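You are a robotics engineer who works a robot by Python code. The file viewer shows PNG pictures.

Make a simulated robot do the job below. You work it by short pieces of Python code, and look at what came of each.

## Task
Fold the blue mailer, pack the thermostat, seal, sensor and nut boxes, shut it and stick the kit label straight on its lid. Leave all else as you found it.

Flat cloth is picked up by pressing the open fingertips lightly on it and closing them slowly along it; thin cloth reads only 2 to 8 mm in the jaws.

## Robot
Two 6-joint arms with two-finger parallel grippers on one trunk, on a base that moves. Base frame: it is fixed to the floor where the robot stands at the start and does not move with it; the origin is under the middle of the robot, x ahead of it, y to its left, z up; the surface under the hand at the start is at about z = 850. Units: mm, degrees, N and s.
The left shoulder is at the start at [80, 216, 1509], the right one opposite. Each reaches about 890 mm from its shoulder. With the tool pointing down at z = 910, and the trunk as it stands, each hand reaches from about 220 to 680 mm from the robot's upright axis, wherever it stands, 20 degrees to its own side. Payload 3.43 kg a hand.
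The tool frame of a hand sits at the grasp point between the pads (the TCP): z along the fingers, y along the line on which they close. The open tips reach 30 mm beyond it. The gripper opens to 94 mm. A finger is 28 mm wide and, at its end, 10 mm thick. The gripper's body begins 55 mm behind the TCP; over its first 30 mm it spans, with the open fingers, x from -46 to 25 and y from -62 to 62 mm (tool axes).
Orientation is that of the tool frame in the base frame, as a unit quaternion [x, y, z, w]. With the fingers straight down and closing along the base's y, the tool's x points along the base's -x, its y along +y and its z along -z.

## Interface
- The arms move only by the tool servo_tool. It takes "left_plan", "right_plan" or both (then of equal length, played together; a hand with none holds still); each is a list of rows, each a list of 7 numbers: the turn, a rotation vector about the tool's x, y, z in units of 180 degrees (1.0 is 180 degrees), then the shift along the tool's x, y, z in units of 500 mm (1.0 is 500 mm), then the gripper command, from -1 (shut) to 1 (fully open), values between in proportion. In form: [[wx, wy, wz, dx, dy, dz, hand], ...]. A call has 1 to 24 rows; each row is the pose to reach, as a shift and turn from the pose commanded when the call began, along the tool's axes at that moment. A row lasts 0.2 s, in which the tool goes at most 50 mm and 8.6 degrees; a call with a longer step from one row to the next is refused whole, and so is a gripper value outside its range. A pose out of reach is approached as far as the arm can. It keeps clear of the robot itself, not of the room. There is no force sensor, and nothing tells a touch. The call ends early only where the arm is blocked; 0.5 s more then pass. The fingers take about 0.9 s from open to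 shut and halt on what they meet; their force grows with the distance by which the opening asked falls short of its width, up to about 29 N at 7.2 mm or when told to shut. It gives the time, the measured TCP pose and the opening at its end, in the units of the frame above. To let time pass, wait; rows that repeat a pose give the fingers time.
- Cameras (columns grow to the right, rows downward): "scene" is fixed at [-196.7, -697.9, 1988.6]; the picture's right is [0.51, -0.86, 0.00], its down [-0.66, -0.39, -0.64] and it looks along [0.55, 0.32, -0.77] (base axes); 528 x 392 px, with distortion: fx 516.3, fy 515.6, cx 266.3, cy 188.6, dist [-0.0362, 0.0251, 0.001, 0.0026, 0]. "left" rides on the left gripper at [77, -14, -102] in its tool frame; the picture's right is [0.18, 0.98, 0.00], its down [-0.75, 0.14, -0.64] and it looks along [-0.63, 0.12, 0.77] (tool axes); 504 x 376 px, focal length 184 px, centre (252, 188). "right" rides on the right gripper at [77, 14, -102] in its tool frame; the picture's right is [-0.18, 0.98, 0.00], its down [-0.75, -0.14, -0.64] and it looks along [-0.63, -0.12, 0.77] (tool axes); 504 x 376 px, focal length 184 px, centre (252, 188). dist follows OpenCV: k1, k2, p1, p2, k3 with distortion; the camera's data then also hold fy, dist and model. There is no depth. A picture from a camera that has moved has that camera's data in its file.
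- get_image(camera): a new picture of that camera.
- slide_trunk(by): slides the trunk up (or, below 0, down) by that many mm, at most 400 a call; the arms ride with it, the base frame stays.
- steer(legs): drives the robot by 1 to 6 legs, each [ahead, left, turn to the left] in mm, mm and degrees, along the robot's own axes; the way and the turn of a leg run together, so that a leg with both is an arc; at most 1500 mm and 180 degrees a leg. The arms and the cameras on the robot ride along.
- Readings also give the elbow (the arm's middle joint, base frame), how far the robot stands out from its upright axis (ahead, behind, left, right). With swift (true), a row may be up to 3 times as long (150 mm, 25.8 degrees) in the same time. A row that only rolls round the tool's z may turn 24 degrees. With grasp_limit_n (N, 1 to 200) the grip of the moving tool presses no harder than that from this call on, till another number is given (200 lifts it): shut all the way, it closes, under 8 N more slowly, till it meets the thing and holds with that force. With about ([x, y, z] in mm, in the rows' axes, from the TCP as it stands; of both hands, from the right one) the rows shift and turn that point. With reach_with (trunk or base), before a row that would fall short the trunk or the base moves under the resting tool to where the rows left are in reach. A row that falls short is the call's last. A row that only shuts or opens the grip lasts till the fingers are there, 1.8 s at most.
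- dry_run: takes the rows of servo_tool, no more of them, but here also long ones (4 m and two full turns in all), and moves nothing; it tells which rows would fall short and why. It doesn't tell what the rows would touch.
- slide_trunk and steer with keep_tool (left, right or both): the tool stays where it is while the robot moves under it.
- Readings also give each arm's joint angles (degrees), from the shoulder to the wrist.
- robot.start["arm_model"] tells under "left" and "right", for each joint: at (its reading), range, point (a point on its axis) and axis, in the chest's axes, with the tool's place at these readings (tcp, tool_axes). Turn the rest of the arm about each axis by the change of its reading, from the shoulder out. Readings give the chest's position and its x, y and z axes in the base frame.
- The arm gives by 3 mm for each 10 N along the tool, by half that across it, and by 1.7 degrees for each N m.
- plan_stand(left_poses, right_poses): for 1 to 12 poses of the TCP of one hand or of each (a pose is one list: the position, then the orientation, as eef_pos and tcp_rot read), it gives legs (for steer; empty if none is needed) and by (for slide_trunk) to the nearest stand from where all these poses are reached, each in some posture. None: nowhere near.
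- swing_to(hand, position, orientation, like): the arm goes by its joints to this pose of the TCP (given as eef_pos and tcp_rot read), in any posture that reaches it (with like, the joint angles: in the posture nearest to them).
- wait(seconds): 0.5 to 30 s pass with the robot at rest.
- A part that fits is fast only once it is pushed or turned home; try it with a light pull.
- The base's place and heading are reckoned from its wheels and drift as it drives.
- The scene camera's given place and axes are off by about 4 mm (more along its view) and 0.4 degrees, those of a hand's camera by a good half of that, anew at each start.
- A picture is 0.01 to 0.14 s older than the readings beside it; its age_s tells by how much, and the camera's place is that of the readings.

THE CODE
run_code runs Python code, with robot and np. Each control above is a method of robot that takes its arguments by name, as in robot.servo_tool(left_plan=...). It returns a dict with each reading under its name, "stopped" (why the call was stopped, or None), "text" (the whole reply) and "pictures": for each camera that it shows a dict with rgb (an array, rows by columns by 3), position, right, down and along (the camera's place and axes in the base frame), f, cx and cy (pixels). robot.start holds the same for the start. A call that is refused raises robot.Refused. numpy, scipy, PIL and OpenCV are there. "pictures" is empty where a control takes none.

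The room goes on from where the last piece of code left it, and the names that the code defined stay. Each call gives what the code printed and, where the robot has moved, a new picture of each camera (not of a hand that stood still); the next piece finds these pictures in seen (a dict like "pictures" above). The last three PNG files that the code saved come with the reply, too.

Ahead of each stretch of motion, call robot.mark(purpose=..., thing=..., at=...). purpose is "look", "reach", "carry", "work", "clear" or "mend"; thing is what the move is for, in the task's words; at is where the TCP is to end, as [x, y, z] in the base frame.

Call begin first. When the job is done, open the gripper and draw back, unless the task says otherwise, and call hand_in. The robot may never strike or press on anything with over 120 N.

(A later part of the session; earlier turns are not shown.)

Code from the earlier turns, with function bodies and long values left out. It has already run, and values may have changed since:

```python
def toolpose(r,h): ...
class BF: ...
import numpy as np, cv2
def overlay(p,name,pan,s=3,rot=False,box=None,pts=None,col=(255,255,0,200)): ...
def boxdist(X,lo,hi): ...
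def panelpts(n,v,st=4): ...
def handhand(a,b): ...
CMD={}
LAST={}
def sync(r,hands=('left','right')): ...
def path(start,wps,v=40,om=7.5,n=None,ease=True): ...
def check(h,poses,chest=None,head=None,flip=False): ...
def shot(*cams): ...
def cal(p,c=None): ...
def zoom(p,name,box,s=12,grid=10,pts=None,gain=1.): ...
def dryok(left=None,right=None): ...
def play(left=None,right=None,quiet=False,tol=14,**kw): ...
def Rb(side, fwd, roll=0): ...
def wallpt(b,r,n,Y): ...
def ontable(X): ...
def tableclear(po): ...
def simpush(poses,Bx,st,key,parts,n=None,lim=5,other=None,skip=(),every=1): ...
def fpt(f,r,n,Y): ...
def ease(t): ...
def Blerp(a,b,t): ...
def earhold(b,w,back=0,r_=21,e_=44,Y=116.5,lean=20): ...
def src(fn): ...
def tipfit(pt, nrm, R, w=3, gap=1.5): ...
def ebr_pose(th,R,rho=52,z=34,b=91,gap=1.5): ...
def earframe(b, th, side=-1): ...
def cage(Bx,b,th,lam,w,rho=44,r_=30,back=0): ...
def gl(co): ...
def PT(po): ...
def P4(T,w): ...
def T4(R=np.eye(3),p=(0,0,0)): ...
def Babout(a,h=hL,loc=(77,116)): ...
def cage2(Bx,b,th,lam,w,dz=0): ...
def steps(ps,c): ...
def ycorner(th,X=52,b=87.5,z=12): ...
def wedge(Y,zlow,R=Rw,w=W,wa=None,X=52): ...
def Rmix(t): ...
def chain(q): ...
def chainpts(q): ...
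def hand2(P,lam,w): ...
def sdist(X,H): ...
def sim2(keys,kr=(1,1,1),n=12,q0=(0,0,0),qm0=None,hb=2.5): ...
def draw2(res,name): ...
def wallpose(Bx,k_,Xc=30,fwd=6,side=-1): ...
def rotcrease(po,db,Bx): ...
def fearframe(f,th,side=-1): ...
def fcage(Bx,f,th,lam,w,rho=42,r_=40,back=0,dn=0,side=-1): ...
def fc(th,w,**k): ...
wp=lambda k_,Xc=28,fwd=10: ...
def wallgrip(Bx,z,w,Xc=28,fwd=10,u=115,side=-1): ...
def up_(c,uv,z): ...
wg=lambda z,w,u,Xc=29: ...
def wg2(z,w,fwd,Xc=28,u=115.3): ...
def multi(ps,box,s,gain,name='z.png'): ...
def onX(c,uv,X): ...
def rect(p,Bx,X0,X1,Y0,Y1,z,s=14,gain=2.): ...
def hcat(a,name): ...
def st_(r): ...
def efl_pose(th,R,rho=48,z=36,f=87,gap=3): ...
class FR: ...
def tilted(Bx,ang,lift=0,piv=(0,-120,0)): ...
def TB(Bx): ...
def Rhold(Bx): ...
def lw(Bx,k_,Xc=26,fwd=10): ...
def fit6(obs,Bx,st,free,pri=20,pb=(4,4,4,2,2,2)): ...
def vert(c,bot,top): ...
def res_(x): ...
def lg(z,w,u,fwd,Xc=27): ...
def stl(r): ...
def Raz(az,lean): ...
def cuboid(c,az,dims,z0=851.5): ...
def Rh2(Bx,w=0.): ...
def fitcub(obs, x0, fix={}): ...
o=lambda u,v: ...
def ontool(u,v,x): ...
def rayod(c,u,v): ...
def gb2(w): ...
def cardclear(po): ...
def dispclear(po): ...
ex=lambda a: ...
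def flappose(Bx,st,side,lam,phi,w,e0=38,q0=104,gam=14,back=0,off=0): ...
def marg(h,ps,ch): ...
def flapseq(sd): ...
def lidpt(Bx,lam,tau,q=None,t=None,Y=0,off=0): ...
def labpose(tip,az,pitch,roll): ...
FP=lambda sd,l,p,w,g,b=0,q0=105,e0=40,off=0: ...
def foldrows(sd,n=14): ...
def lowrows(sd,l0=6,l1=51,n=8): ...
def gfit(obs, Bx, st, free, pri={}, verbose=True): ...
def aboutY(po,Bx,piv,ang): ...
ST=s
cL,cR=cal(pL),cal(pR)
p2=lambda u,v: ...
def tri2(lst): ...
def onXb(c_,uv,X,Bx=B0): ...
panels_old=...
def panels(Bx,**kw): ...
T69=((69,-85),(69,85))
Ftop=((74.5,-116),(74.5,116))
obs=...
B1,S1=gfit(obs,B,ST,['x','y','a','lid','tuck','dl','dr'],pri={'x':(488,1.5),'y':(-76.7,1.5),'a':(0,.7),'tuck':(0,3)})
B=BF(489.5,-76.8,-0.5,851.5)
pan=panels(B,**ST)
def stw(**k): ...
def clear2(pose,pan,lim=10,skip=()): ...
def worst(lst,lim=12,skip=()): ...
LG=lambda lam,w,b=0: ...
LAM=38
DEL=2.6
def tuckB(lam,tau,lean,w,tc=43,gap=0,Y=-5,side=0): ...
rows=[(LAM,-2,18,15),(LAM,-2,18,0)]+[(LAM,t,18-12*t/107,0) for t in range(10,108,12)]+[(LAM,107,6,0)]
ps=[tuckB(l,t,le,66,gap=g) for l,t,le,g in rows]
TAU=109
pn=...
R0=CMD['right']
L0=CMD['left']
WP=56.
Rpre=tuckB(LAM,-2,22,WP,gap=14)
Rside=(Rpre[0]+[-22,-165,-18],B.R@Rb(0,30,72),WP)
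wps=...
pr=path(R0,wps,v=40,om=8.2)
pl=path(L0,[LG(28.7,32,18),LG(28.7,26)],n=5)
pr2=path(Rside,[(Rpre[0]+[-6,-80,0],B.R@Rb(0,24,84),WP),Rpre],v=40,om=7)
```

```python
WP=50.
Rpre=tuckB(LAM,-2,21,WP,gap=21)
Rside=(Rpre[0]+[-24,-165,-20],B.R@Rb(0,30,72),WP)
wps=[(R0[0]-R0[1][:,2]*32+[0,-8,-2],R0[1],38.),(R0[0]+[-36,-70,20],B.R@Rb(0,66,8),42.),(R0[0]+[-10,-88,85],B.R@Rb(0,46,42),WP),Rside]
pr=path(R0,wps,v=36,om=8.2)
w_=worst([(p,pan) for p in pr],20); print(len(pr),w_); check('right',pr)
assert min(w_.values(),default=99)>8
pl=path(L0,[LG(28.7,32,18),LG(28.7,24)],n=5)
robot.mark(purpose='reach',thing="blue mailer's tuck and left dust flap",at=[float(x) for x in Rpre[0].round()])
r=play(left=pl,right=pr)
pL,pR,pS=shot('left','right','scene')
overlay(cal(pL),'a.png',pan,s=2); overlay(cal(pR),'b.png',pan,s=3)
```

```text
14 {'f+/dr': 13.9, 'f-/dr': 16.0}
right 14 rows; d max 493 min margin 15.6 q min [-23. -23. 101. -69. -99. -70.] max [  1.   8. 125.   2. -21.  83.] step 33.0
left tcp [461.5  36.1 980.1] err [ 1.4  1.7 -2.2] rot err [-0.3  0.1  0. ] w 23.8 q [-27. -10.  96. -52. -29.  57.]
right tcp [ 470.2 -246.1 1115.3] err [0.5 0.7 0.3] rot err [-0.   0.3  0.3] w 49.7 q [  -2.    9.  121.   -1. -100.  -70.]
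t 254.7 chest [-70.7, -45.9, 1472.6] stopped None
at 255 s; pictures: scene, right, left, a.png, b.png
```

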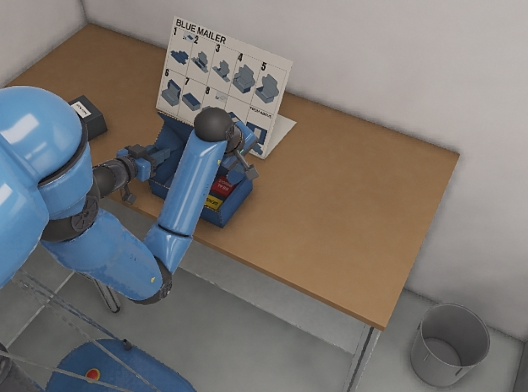

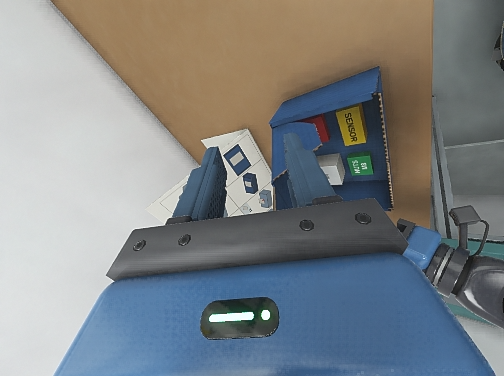

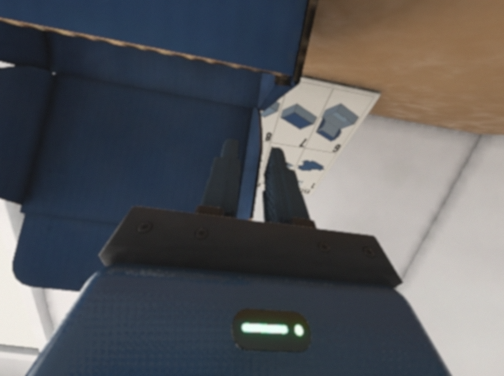

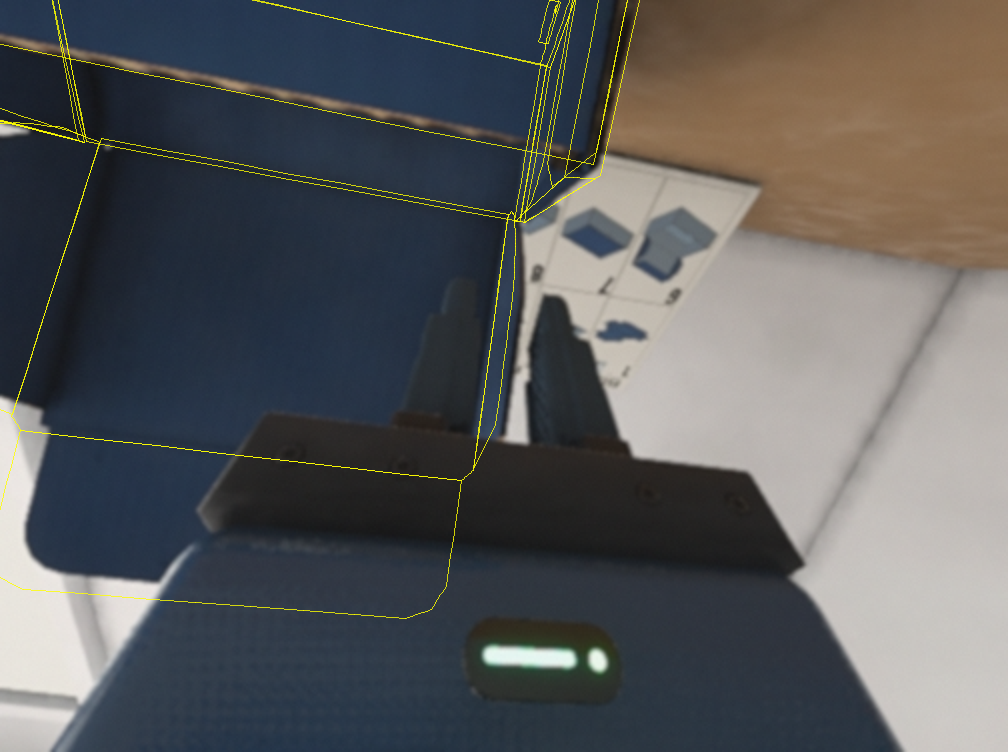

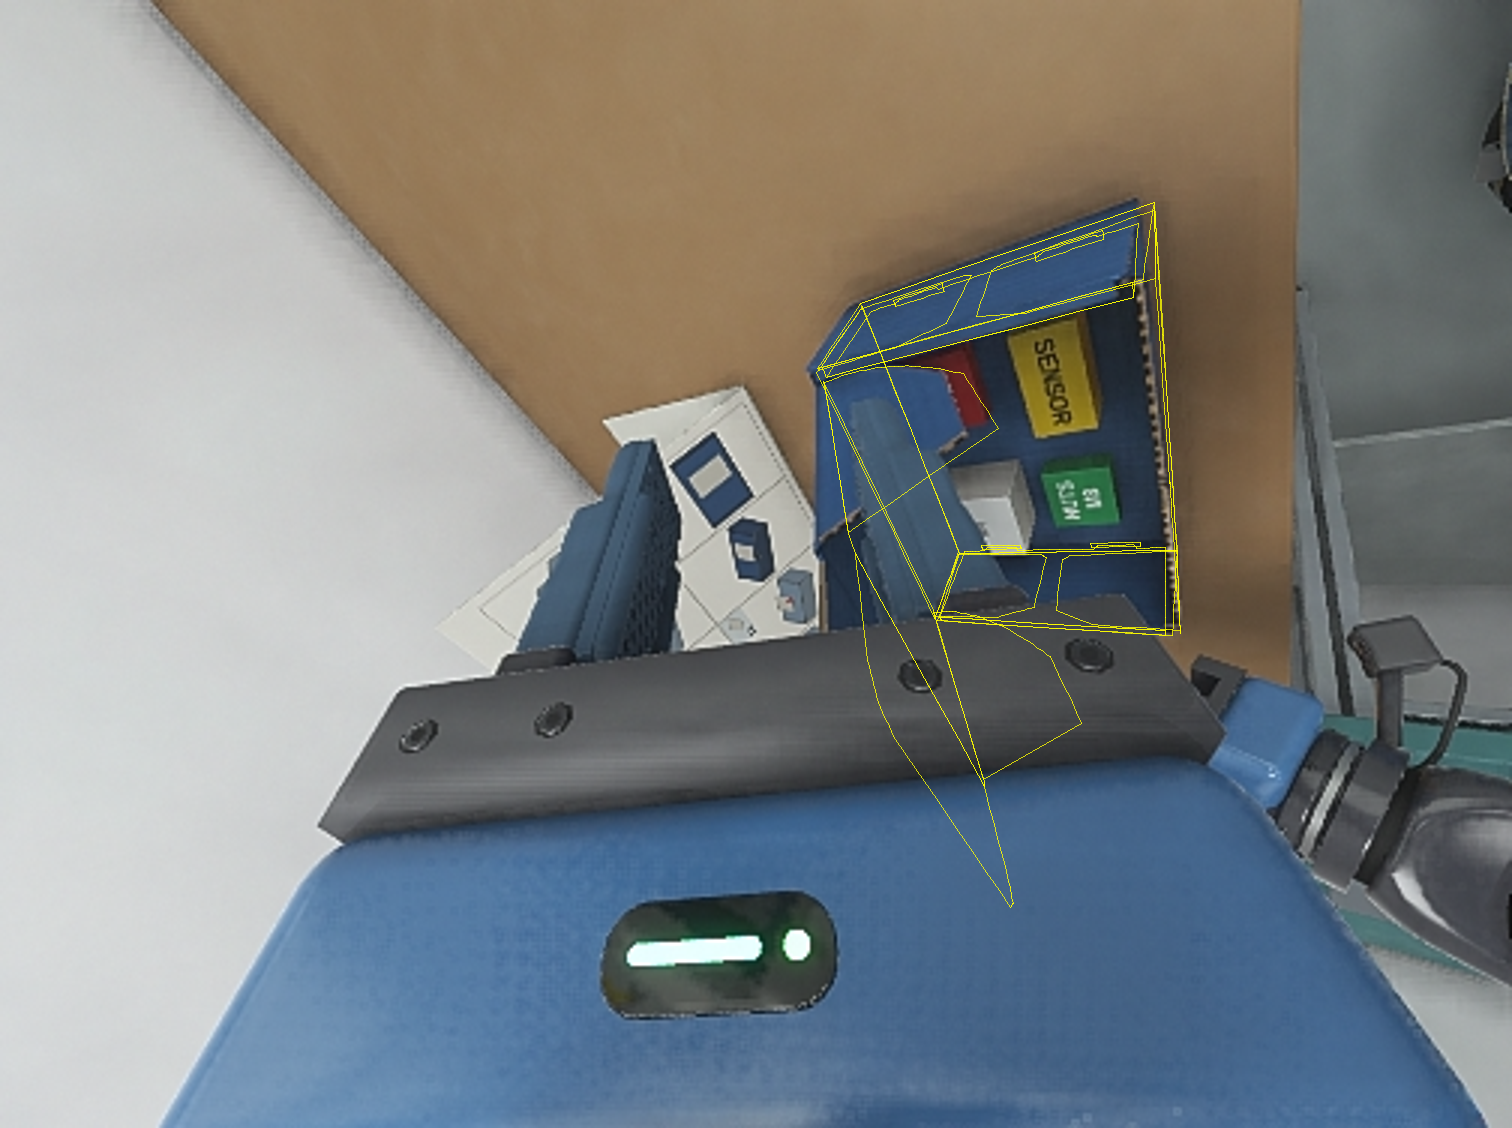

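```python
zoom(pR,'a.png',(255,55,405,220),s=8,gain=1.8); zoom(pL,'b.png',(0,10,120,300),s=5,gain=2.5); zoom(pL,'c.png',(220,0,330,230),s=6,gain=2.2)
```

```text
at 255 s; pictures: a.png, b.png, c.png
```

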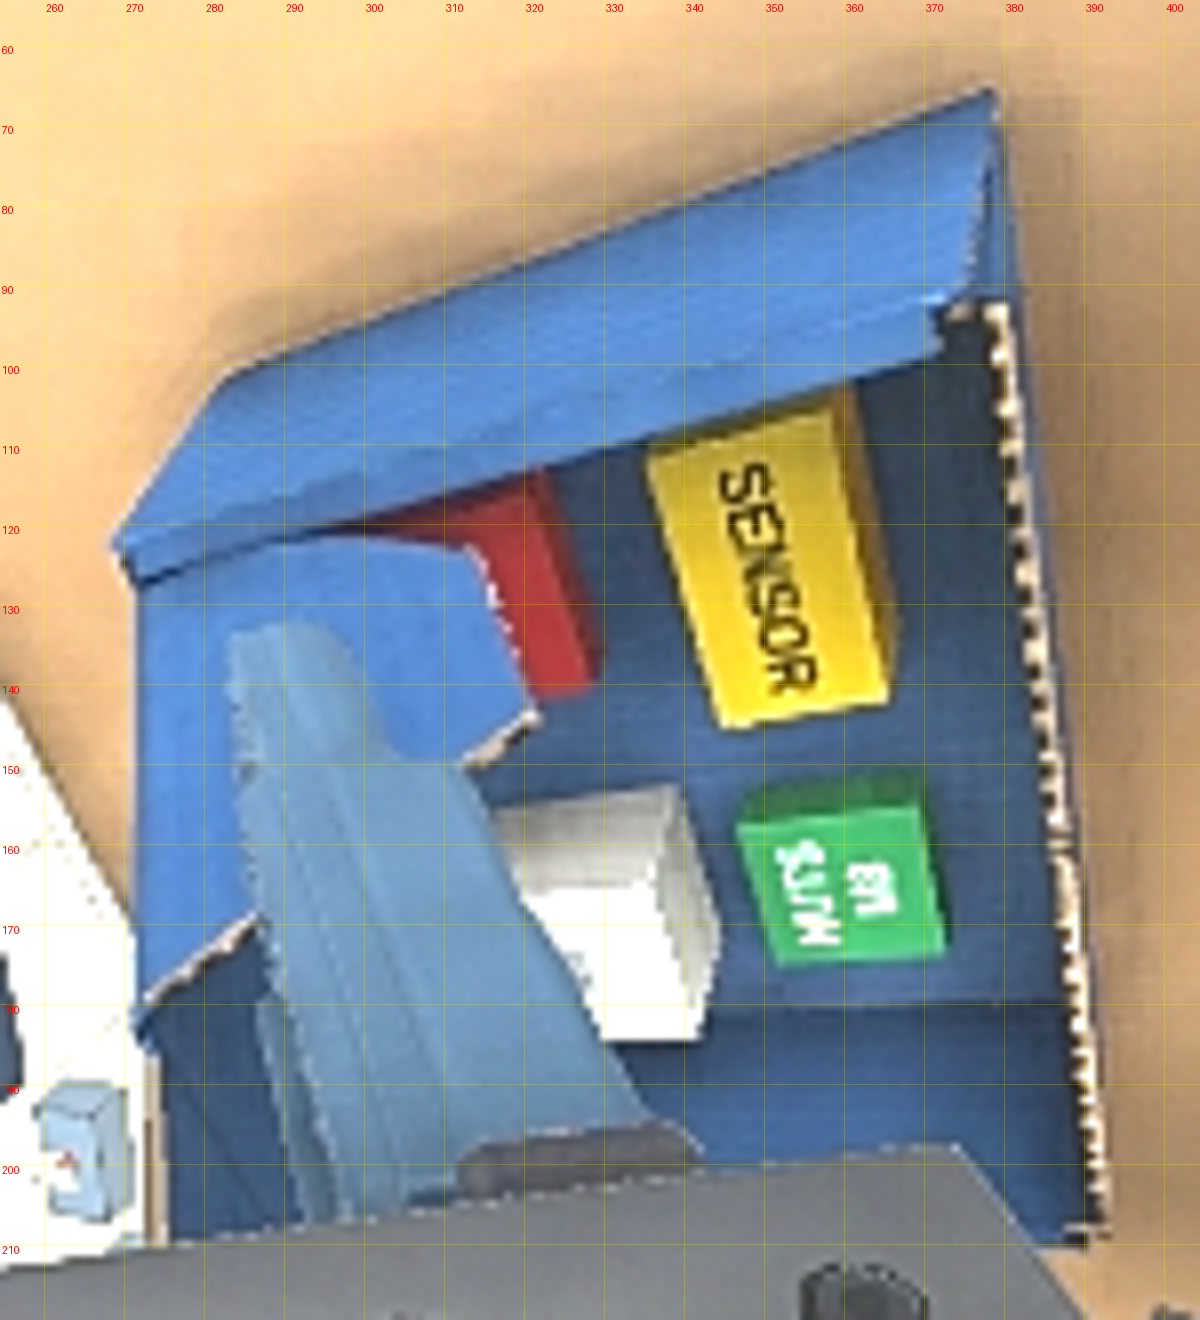

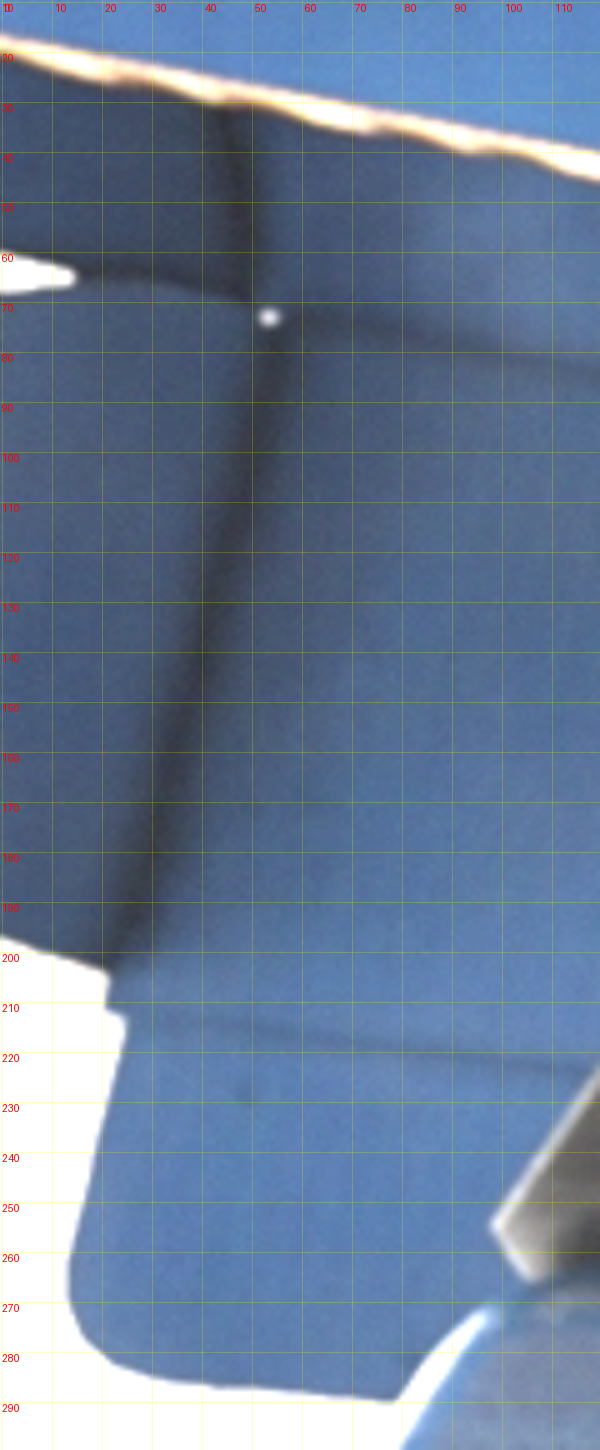

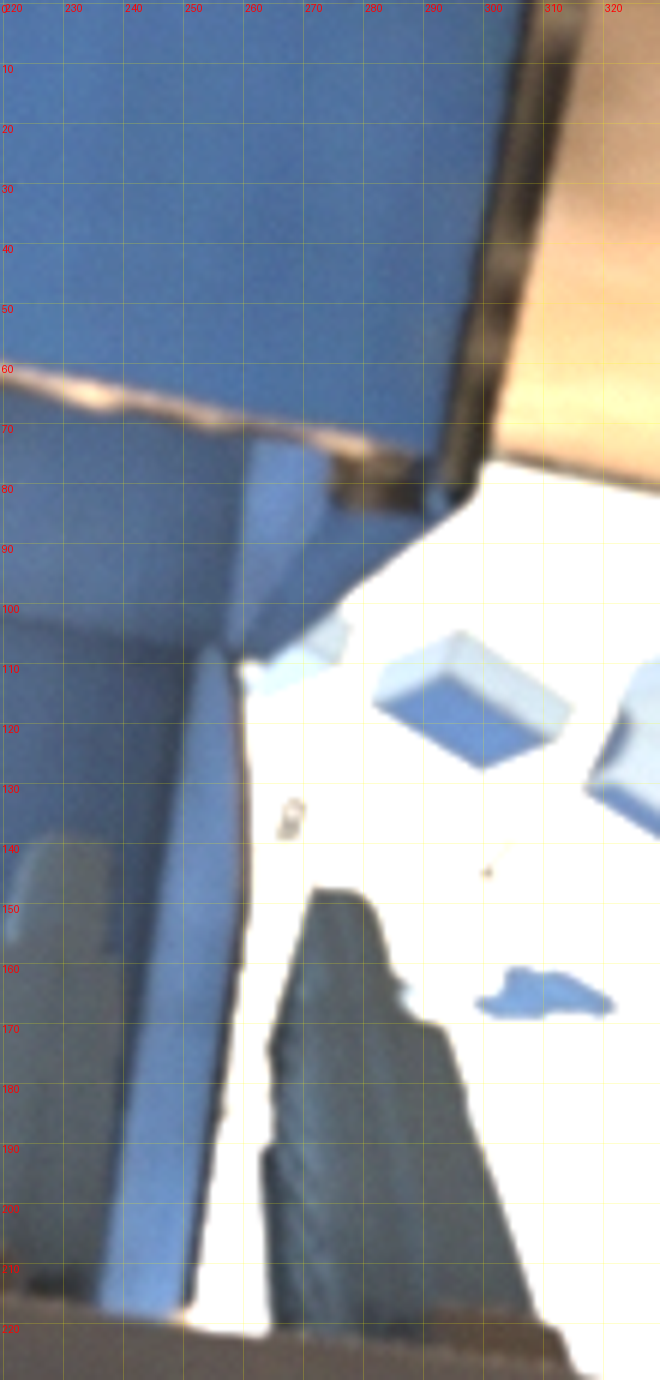

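```python
cL,cR=cal(pL),cal(pR)
obs=[(cR,'sr',(0,-77,-1.5),(378.5,65.5)),(cR,'sr',(75,77,-1.5),(268.5,122)),(cR,'sr',(0,77,-1.5),(282.5,101.3)),
 (cR,'f',Ftop,(379.5,95)),(cR,'f',Ftop,(392,205)),
 (cR,'dr',(65,121.5),(321,143.5)),(cR,'dr',(65,65),(313,122.8)),(cR,'dr',(0,145),(272.5,179.5)),(cR,'tuck',(0,-103),(273.5,187)),(cR,'tuck',((0,-103),(52,-103)),(274,208)),
 (cL,'lid',(2,-106,1.5),(53,73)),(cL,'tuck',(0,-103),(24.5,213.3)),(cL,'tuck',T69,(40,286.5)),(cL,'tuck',T69,(78,289.7)),(cL,'tuck',((0,-103),(52,-103)),(14.5,257)),
 (cL,'f',Ftop,(10,21)),(cL,'f',Ftop,(255,69.3)),(cL,'dl',((65,-65),(65,-121)),(258.3,160)),(cL,'dl',((65,-65),(65,-121)),(251,212))]
pn=panels(B,**ST); print(B.b((pn['sr'][1]@[0,-77,0,1])[:3]))
B1,S1=gfit(obs,B,ST,['x','y','a','lid','tuck','dl','dr','f','b'],pri={'b':(88.8,1.)})
overlay(cL,'a.png',panels(B1,**S1),s=2); overlay(cR,'b.png',panels(B1,**S1),s=6,box=(240,50,420,230))
```

```text
[ -77.  -118.5    1.2]
{'x': 492.9, 'y': -78.4, 'a': 0.8, 'lid': 23.4, 'tuck': -0.2, 'dl': 82.6, 'dr': 84.6, 'f': 84.6, 'b': 90.4} res [ 0.2 -0.4  0.2  0.5  0.9 -0.4 -1.5 -1.2  0.1 -0.2  0.3  0.  -0.7 -0.3  0.3 -0.9 -0.3  1.3 -1.9  0.1 -0.8  0.1 -0.3 -0.2  0.7  1.3  0.1 -0.1  1.6]
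at 255 s; pictures: a.png, b.png
```

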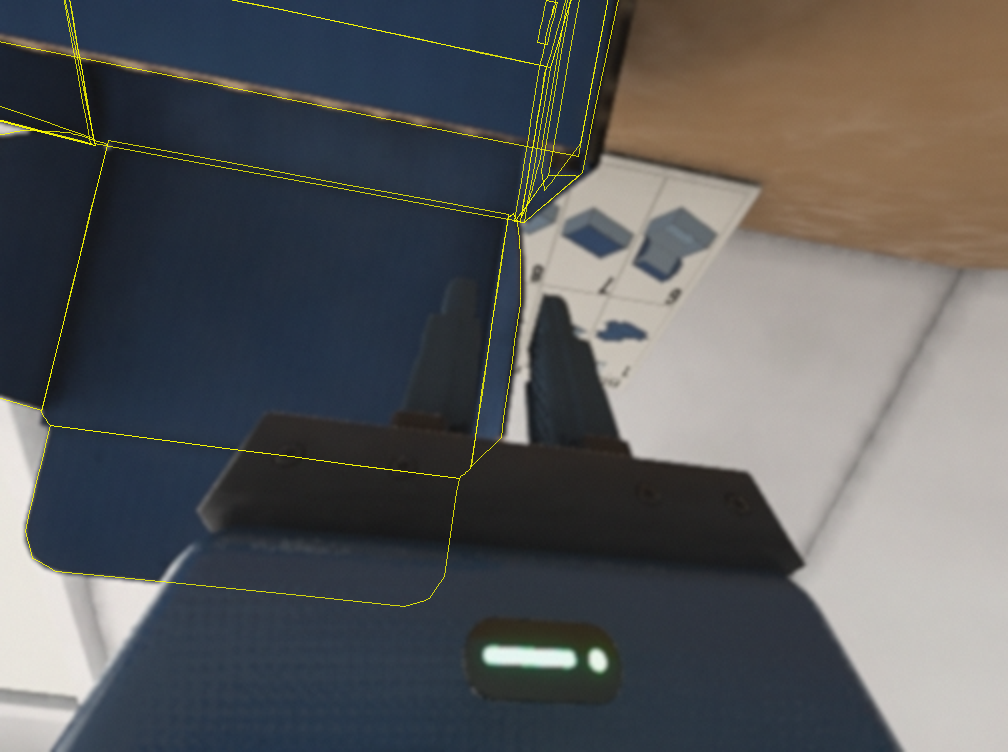

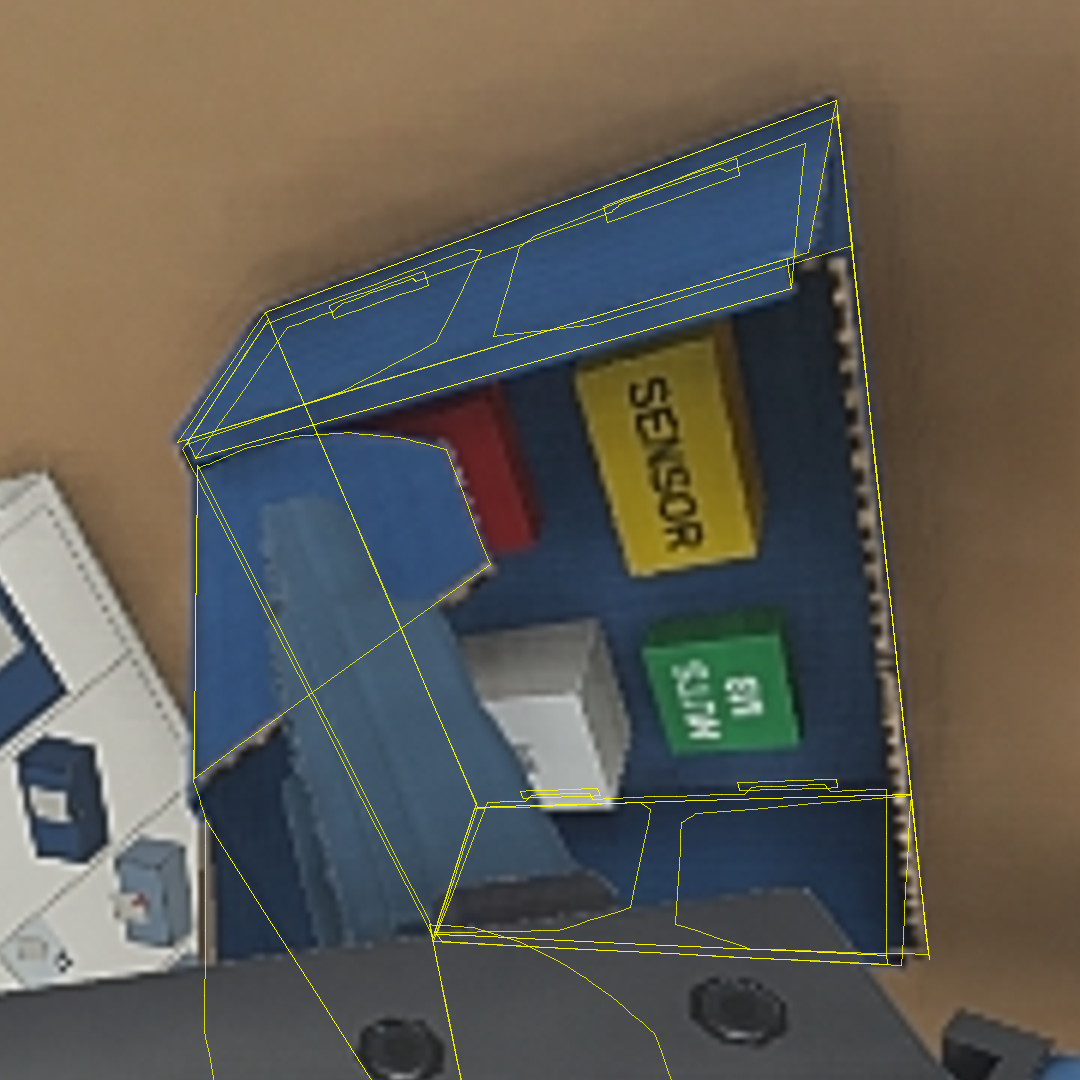

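```python
B=B1; ST=S1; ST['f']=86; ST['b']=90; ST['lid']=23.8; ST['tuck']=0
BL=BF(492.5,-76.8,0.5,851.5)
LG=lambda lam,w,b=0: flappose(BL,ST,'l',lam,88.3,w,e0=50,q0=79,gam=42,back=b)
sync(LAST); CMD['left']=(CMD['left'][0],CMD['left'][1],24.); CMD['right']=(CMD['right'][0],CMD['right'][1],WP)
g=LG(23.8,24); g=(g[0]+[0,1.5,0],g[1],24.)
print(g[0],CMD['left'][0])
pl=path(CMD['left'],[g],n=2)
robot.mark(purpose='reach',thing="blue mailer's left dust flap",at=[float(x) for x in g[0].round()])
r=play(left=pl,quiet=True)
r=play(left=[(g[0],g[1],0.)],grasp_limit_n=14)
pL,pR=shot('left','right')
ST.update(dl=87); pan=panels(B,**ST)
overlay(cal(pL),'a.png',pan,s=2); overlay(cal(pR),'b.png',pan,s=6,box=(240,50,420,230))
```

```text
[463.57264887  35.03059546 989.31468623] [461.5  36.1 980.1]
left tcp [461.8  35.4 989.5] err [-1.8  0.4  0.2] rot err [ 0.   0.3 -0.3] w 6.5 q [-27.  -9.  99. -43. -35.  48.]
right tcp [ 470.  -246.2 1115.2] err [-0.2 -0.1 -0.1] rot err [ 0.1  0.  -0.1] w 49.7 q [  -2.    9.  121.   -1. -100.  -70.]
t 256.8 chest [-70.9, -45.9, 1472.6] stopped None
at 257 s; pictures: scene, left, a.png, b.png
```

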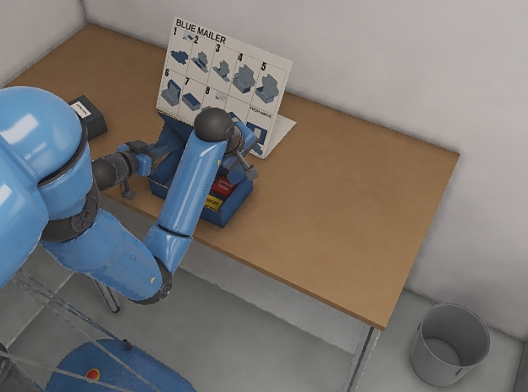

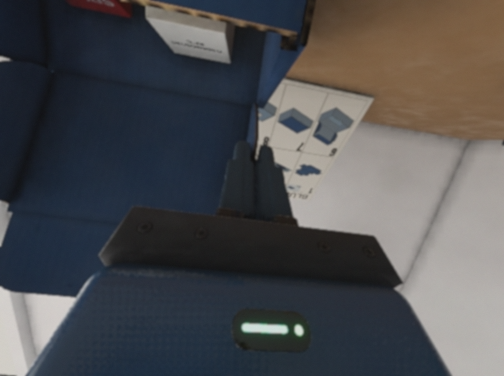

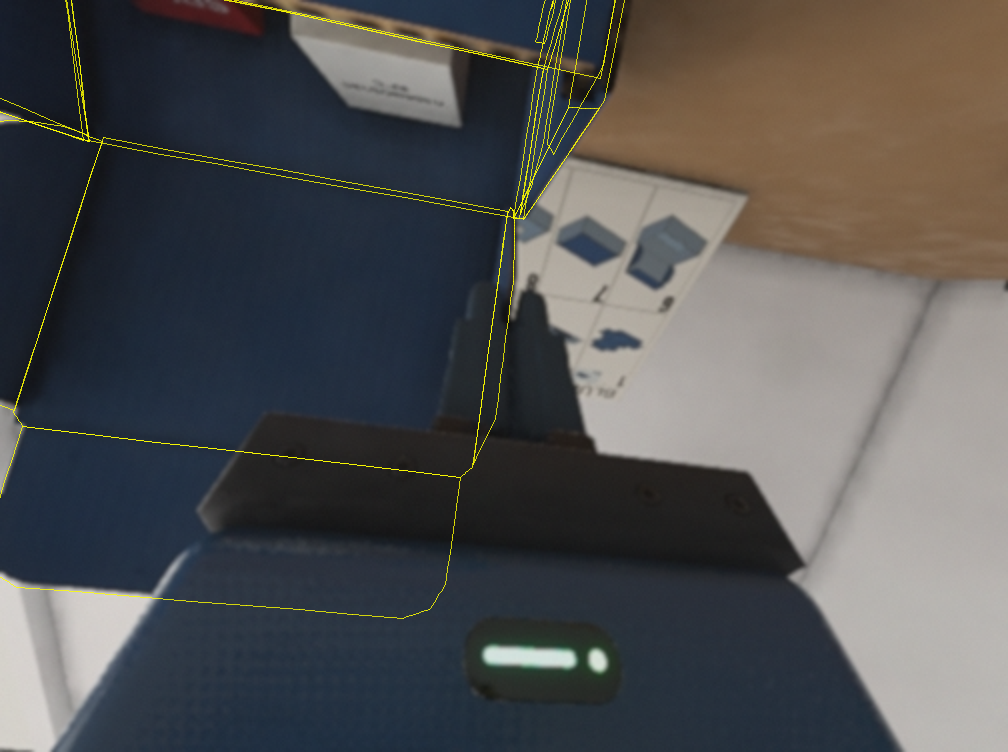

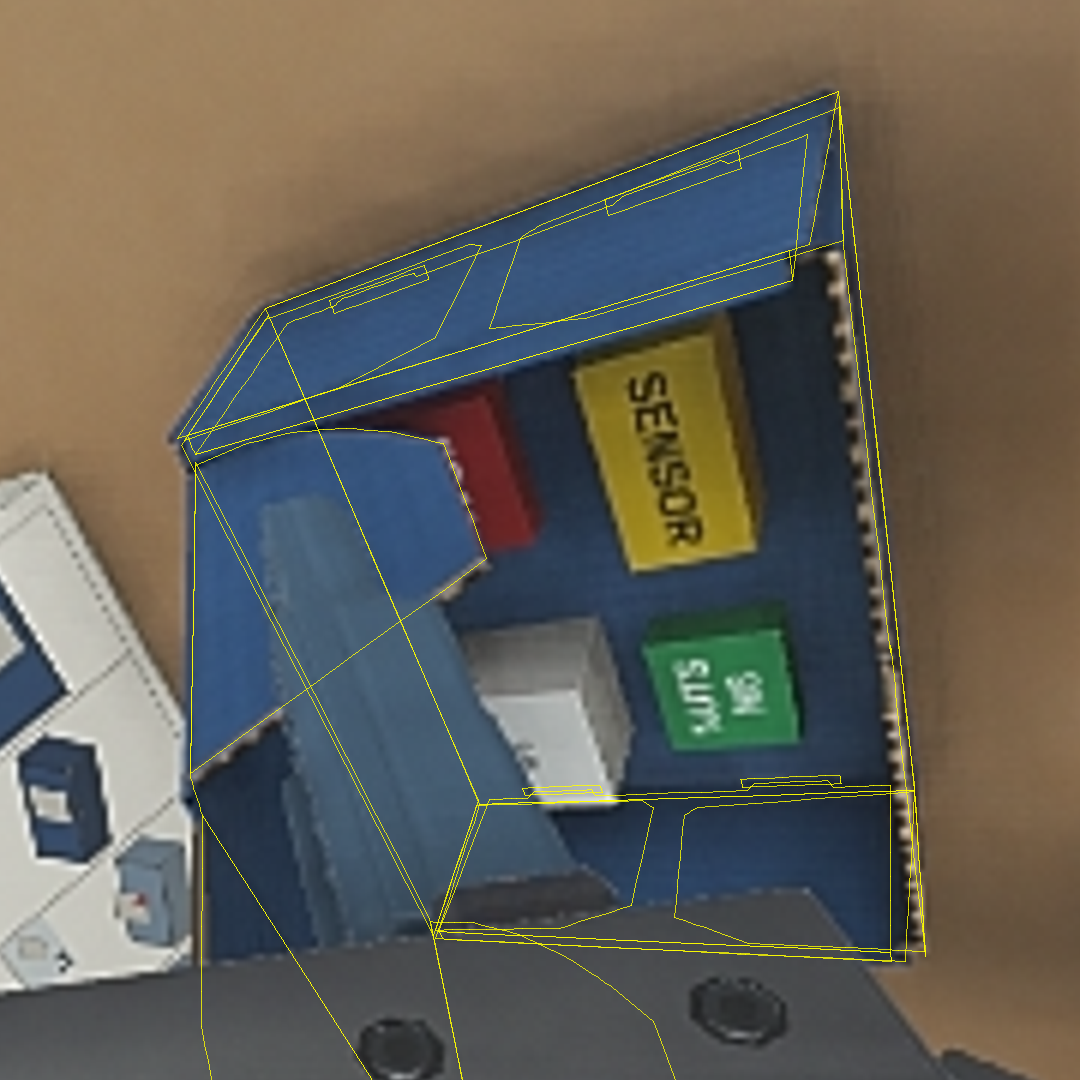

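```python
sync(LAST); CMD['left']=(CMD['left'][0],CMD['left'][1],0.); CMD['right']=(CMD['right'][0],CMD['right'][1],WP)
HINGE=[77.3,0,73.4]
pl=[aboutY(CMD['left'],B,HINGE,14.7*x) for x in (.28,.72,1)]
LAM=38.3; ST.update(lid=LAM,dl=88,dr=87)
Rpre=tuckB(LAM,0,21,WP,gap=21)
Rmid=(Rpre[0]+[-10,-135,-12],B.R@Rb(0,26,83),WP)
pr=path(CMD['right'],[Rmid],n=3)
print(worst([(p,panels(B,**stw(lid=l))) for p in pr for l in (24,31,38)],25),worst([(pl[-1],panels(B,**stw(tuck=t))) for t in (0,90,110)],15),tableclear(pl[-1]))
robot.mark(purpose='work',thing="blue mailer's lid",at=[float(x) for x in pl[-1][0].round()])
r=play(left=pl,right=pr)
pL,pR=shot('left','right')
pan=panels(B,**ST)
overlay(cal(pL),'a.png',pan,s=2); overlay(cal(pR),'b.png',pan,s=5,box=(200,20,440,230))
```

```text
{'f+/tuck': 18.6, 'g+/tuck': 20.5} {'f+/dl': 1.6, 'f-/dl': -4.7, 'g+/dl': 1.7, 'g-/dl': -4.7, 'f+/sl': 12.3, 'f-/sl': 13.0, 'f+/tl': 11.4, 'f-/tl': 11.3, 'f+/il': 11.4, 'f-/il': 11.3, 'g-/tuck': 12.2} 39.6
left tcp [448.   34.5 961.6] err [-0.9 -0.7  1.3] rot err [ 0.1 -0.1  0.2] w 6.5 q [-30. -10.  85. -96. -29. 101.]
right tcp [ 479.1 -217.5 1122.4] err [-0.3  1.   1.9] rot err [-0.1 -0.2 -0.2] w 49.7 q [  -6.   13.  118.   -3. -104.  -79.]
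t 258.0 chest [-71.6, -45.9, 1472.6] stopped None
at 258 s; pictures: scene, right, left, a.png, b.png
```

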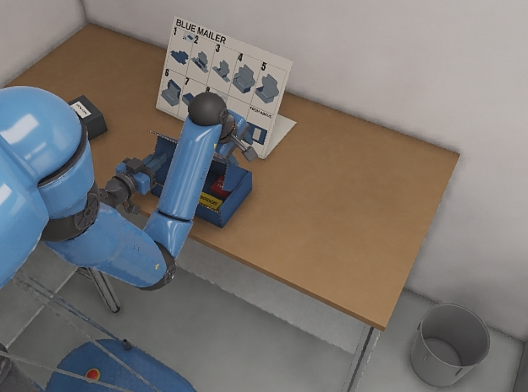

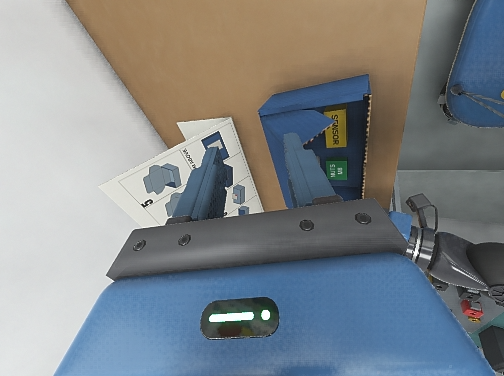

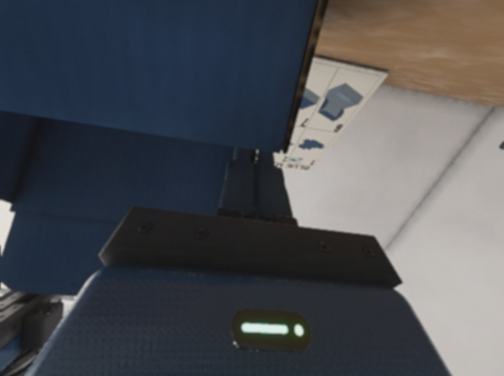

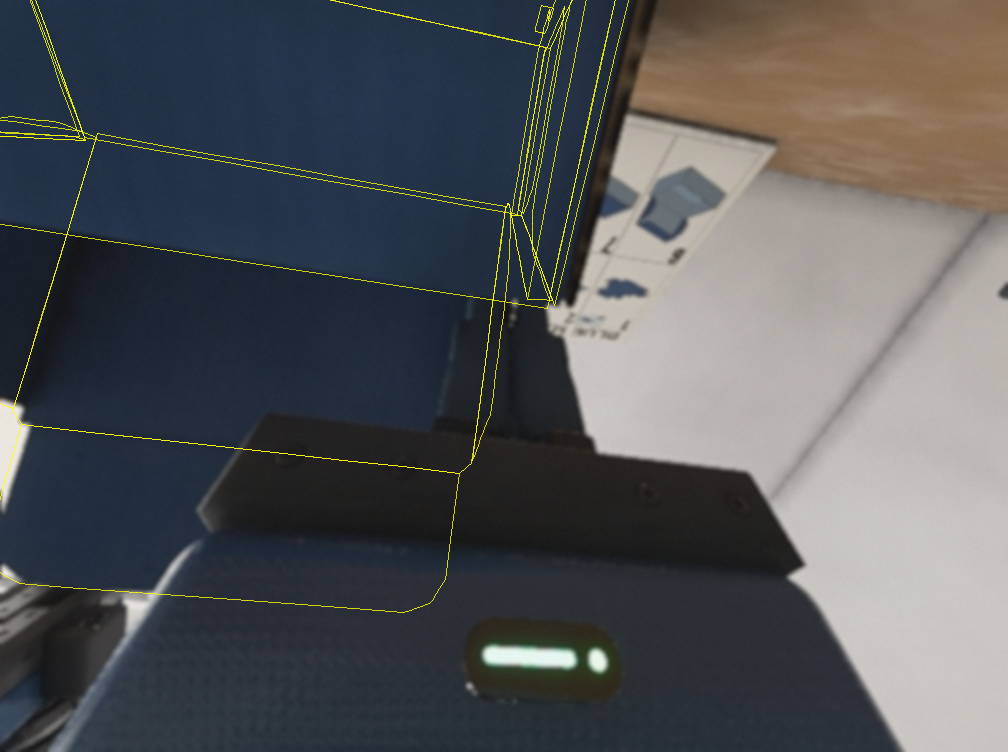

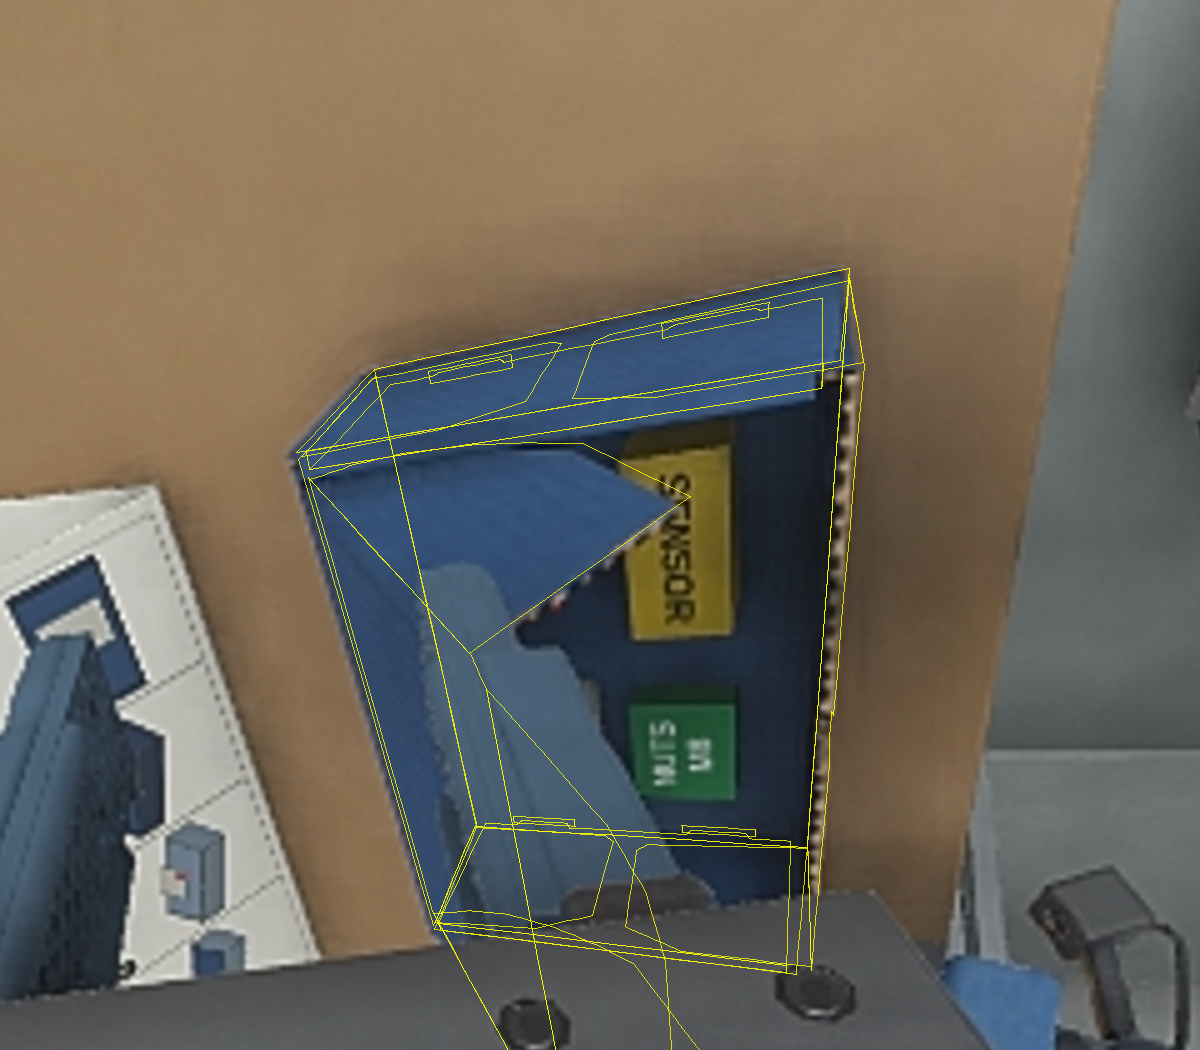

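```python
B=BF(494,-76.2,0.8,851.5); sync(LAST,['right']); CMD['right']=(CMD['right'][0],CMD['right'][1],WP)
TAU=108
Rpre=tuckB(LAM,0,21,WP,gap=20)
pr=path(CMD['right'],[(Rpre[0]+[-1,-75,0],B.R@Rb(0,23,88),WP),(Rpre[0]+[0,-15,0],Rpre[1],WP),tuckB(LAM,0,21,WP,gap=6)],v=42,om=7)
taus=[3,14,27,40,53,66,79,91,101,TAU]
push=[tuckB(LAM,t,21-13*t/TAU,WP) for t in taus]
print(len(pr),worst([(p,panels(B,**ST)) for p in pr[:-1]],20))
print(worst([(p,panels(B,**stw(tuck=t))) for p,t in zip(push,taus)],10)); check('right',pr+push); print(steps(pr+push,CMD['right']))
robot.mark(purpose='work',thing="blue mailer's tuck",at=[float(x) for x in push[-1][0].round()])
r=play(right=pr+push)
ST.update(tuck=TAU); pan=panels(B,**ST)
pL,pR,pS=shot('left','right','scene')
overlay(cal(pL),'a.png',pan,s=2); overlay(cal(pR),'b.png',pan,s=4,box=(130,0,440,240)); zoom(pS,'c.png',(100,100,280,240),s=6,gain=1.3)
```

```text
5 {'f+/tuck': 12.3, 'g+/tuck': 14.6}
{'f+/tuck': 0.3, 'g+/tuck': 4.6, 'f-/lid': 2.0}
right 15 rows; d max 521 min margin 5.1 q min [ -24.   14.   93.   -9. -110.  -78.] max [  -9.   21.  117.   -3. -106.  -69.] step 5.0
(np.float64(35.8), np.float64(3.5))
left tcp [449.7  34.1 959.9] err [ 0.8 -1.1 -0.4] rot err [ 0.1 -0.1  0.4] w 6.5 q [-30. -10.  85. -96. -29. 100.]
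right tcp [ 471.9  -82.  1044.5] err [-1.2 -0.5  0.4] rot err [0.  0.1 0. ] w 50.3 q [ -22.   21.   94.   -3. -107.  -70.]
t 261.4 chest [-71.1, -45.8, 1472.6] stopped None
at 261 s; pictures: scene, right, a.png, b.png, c.png
```

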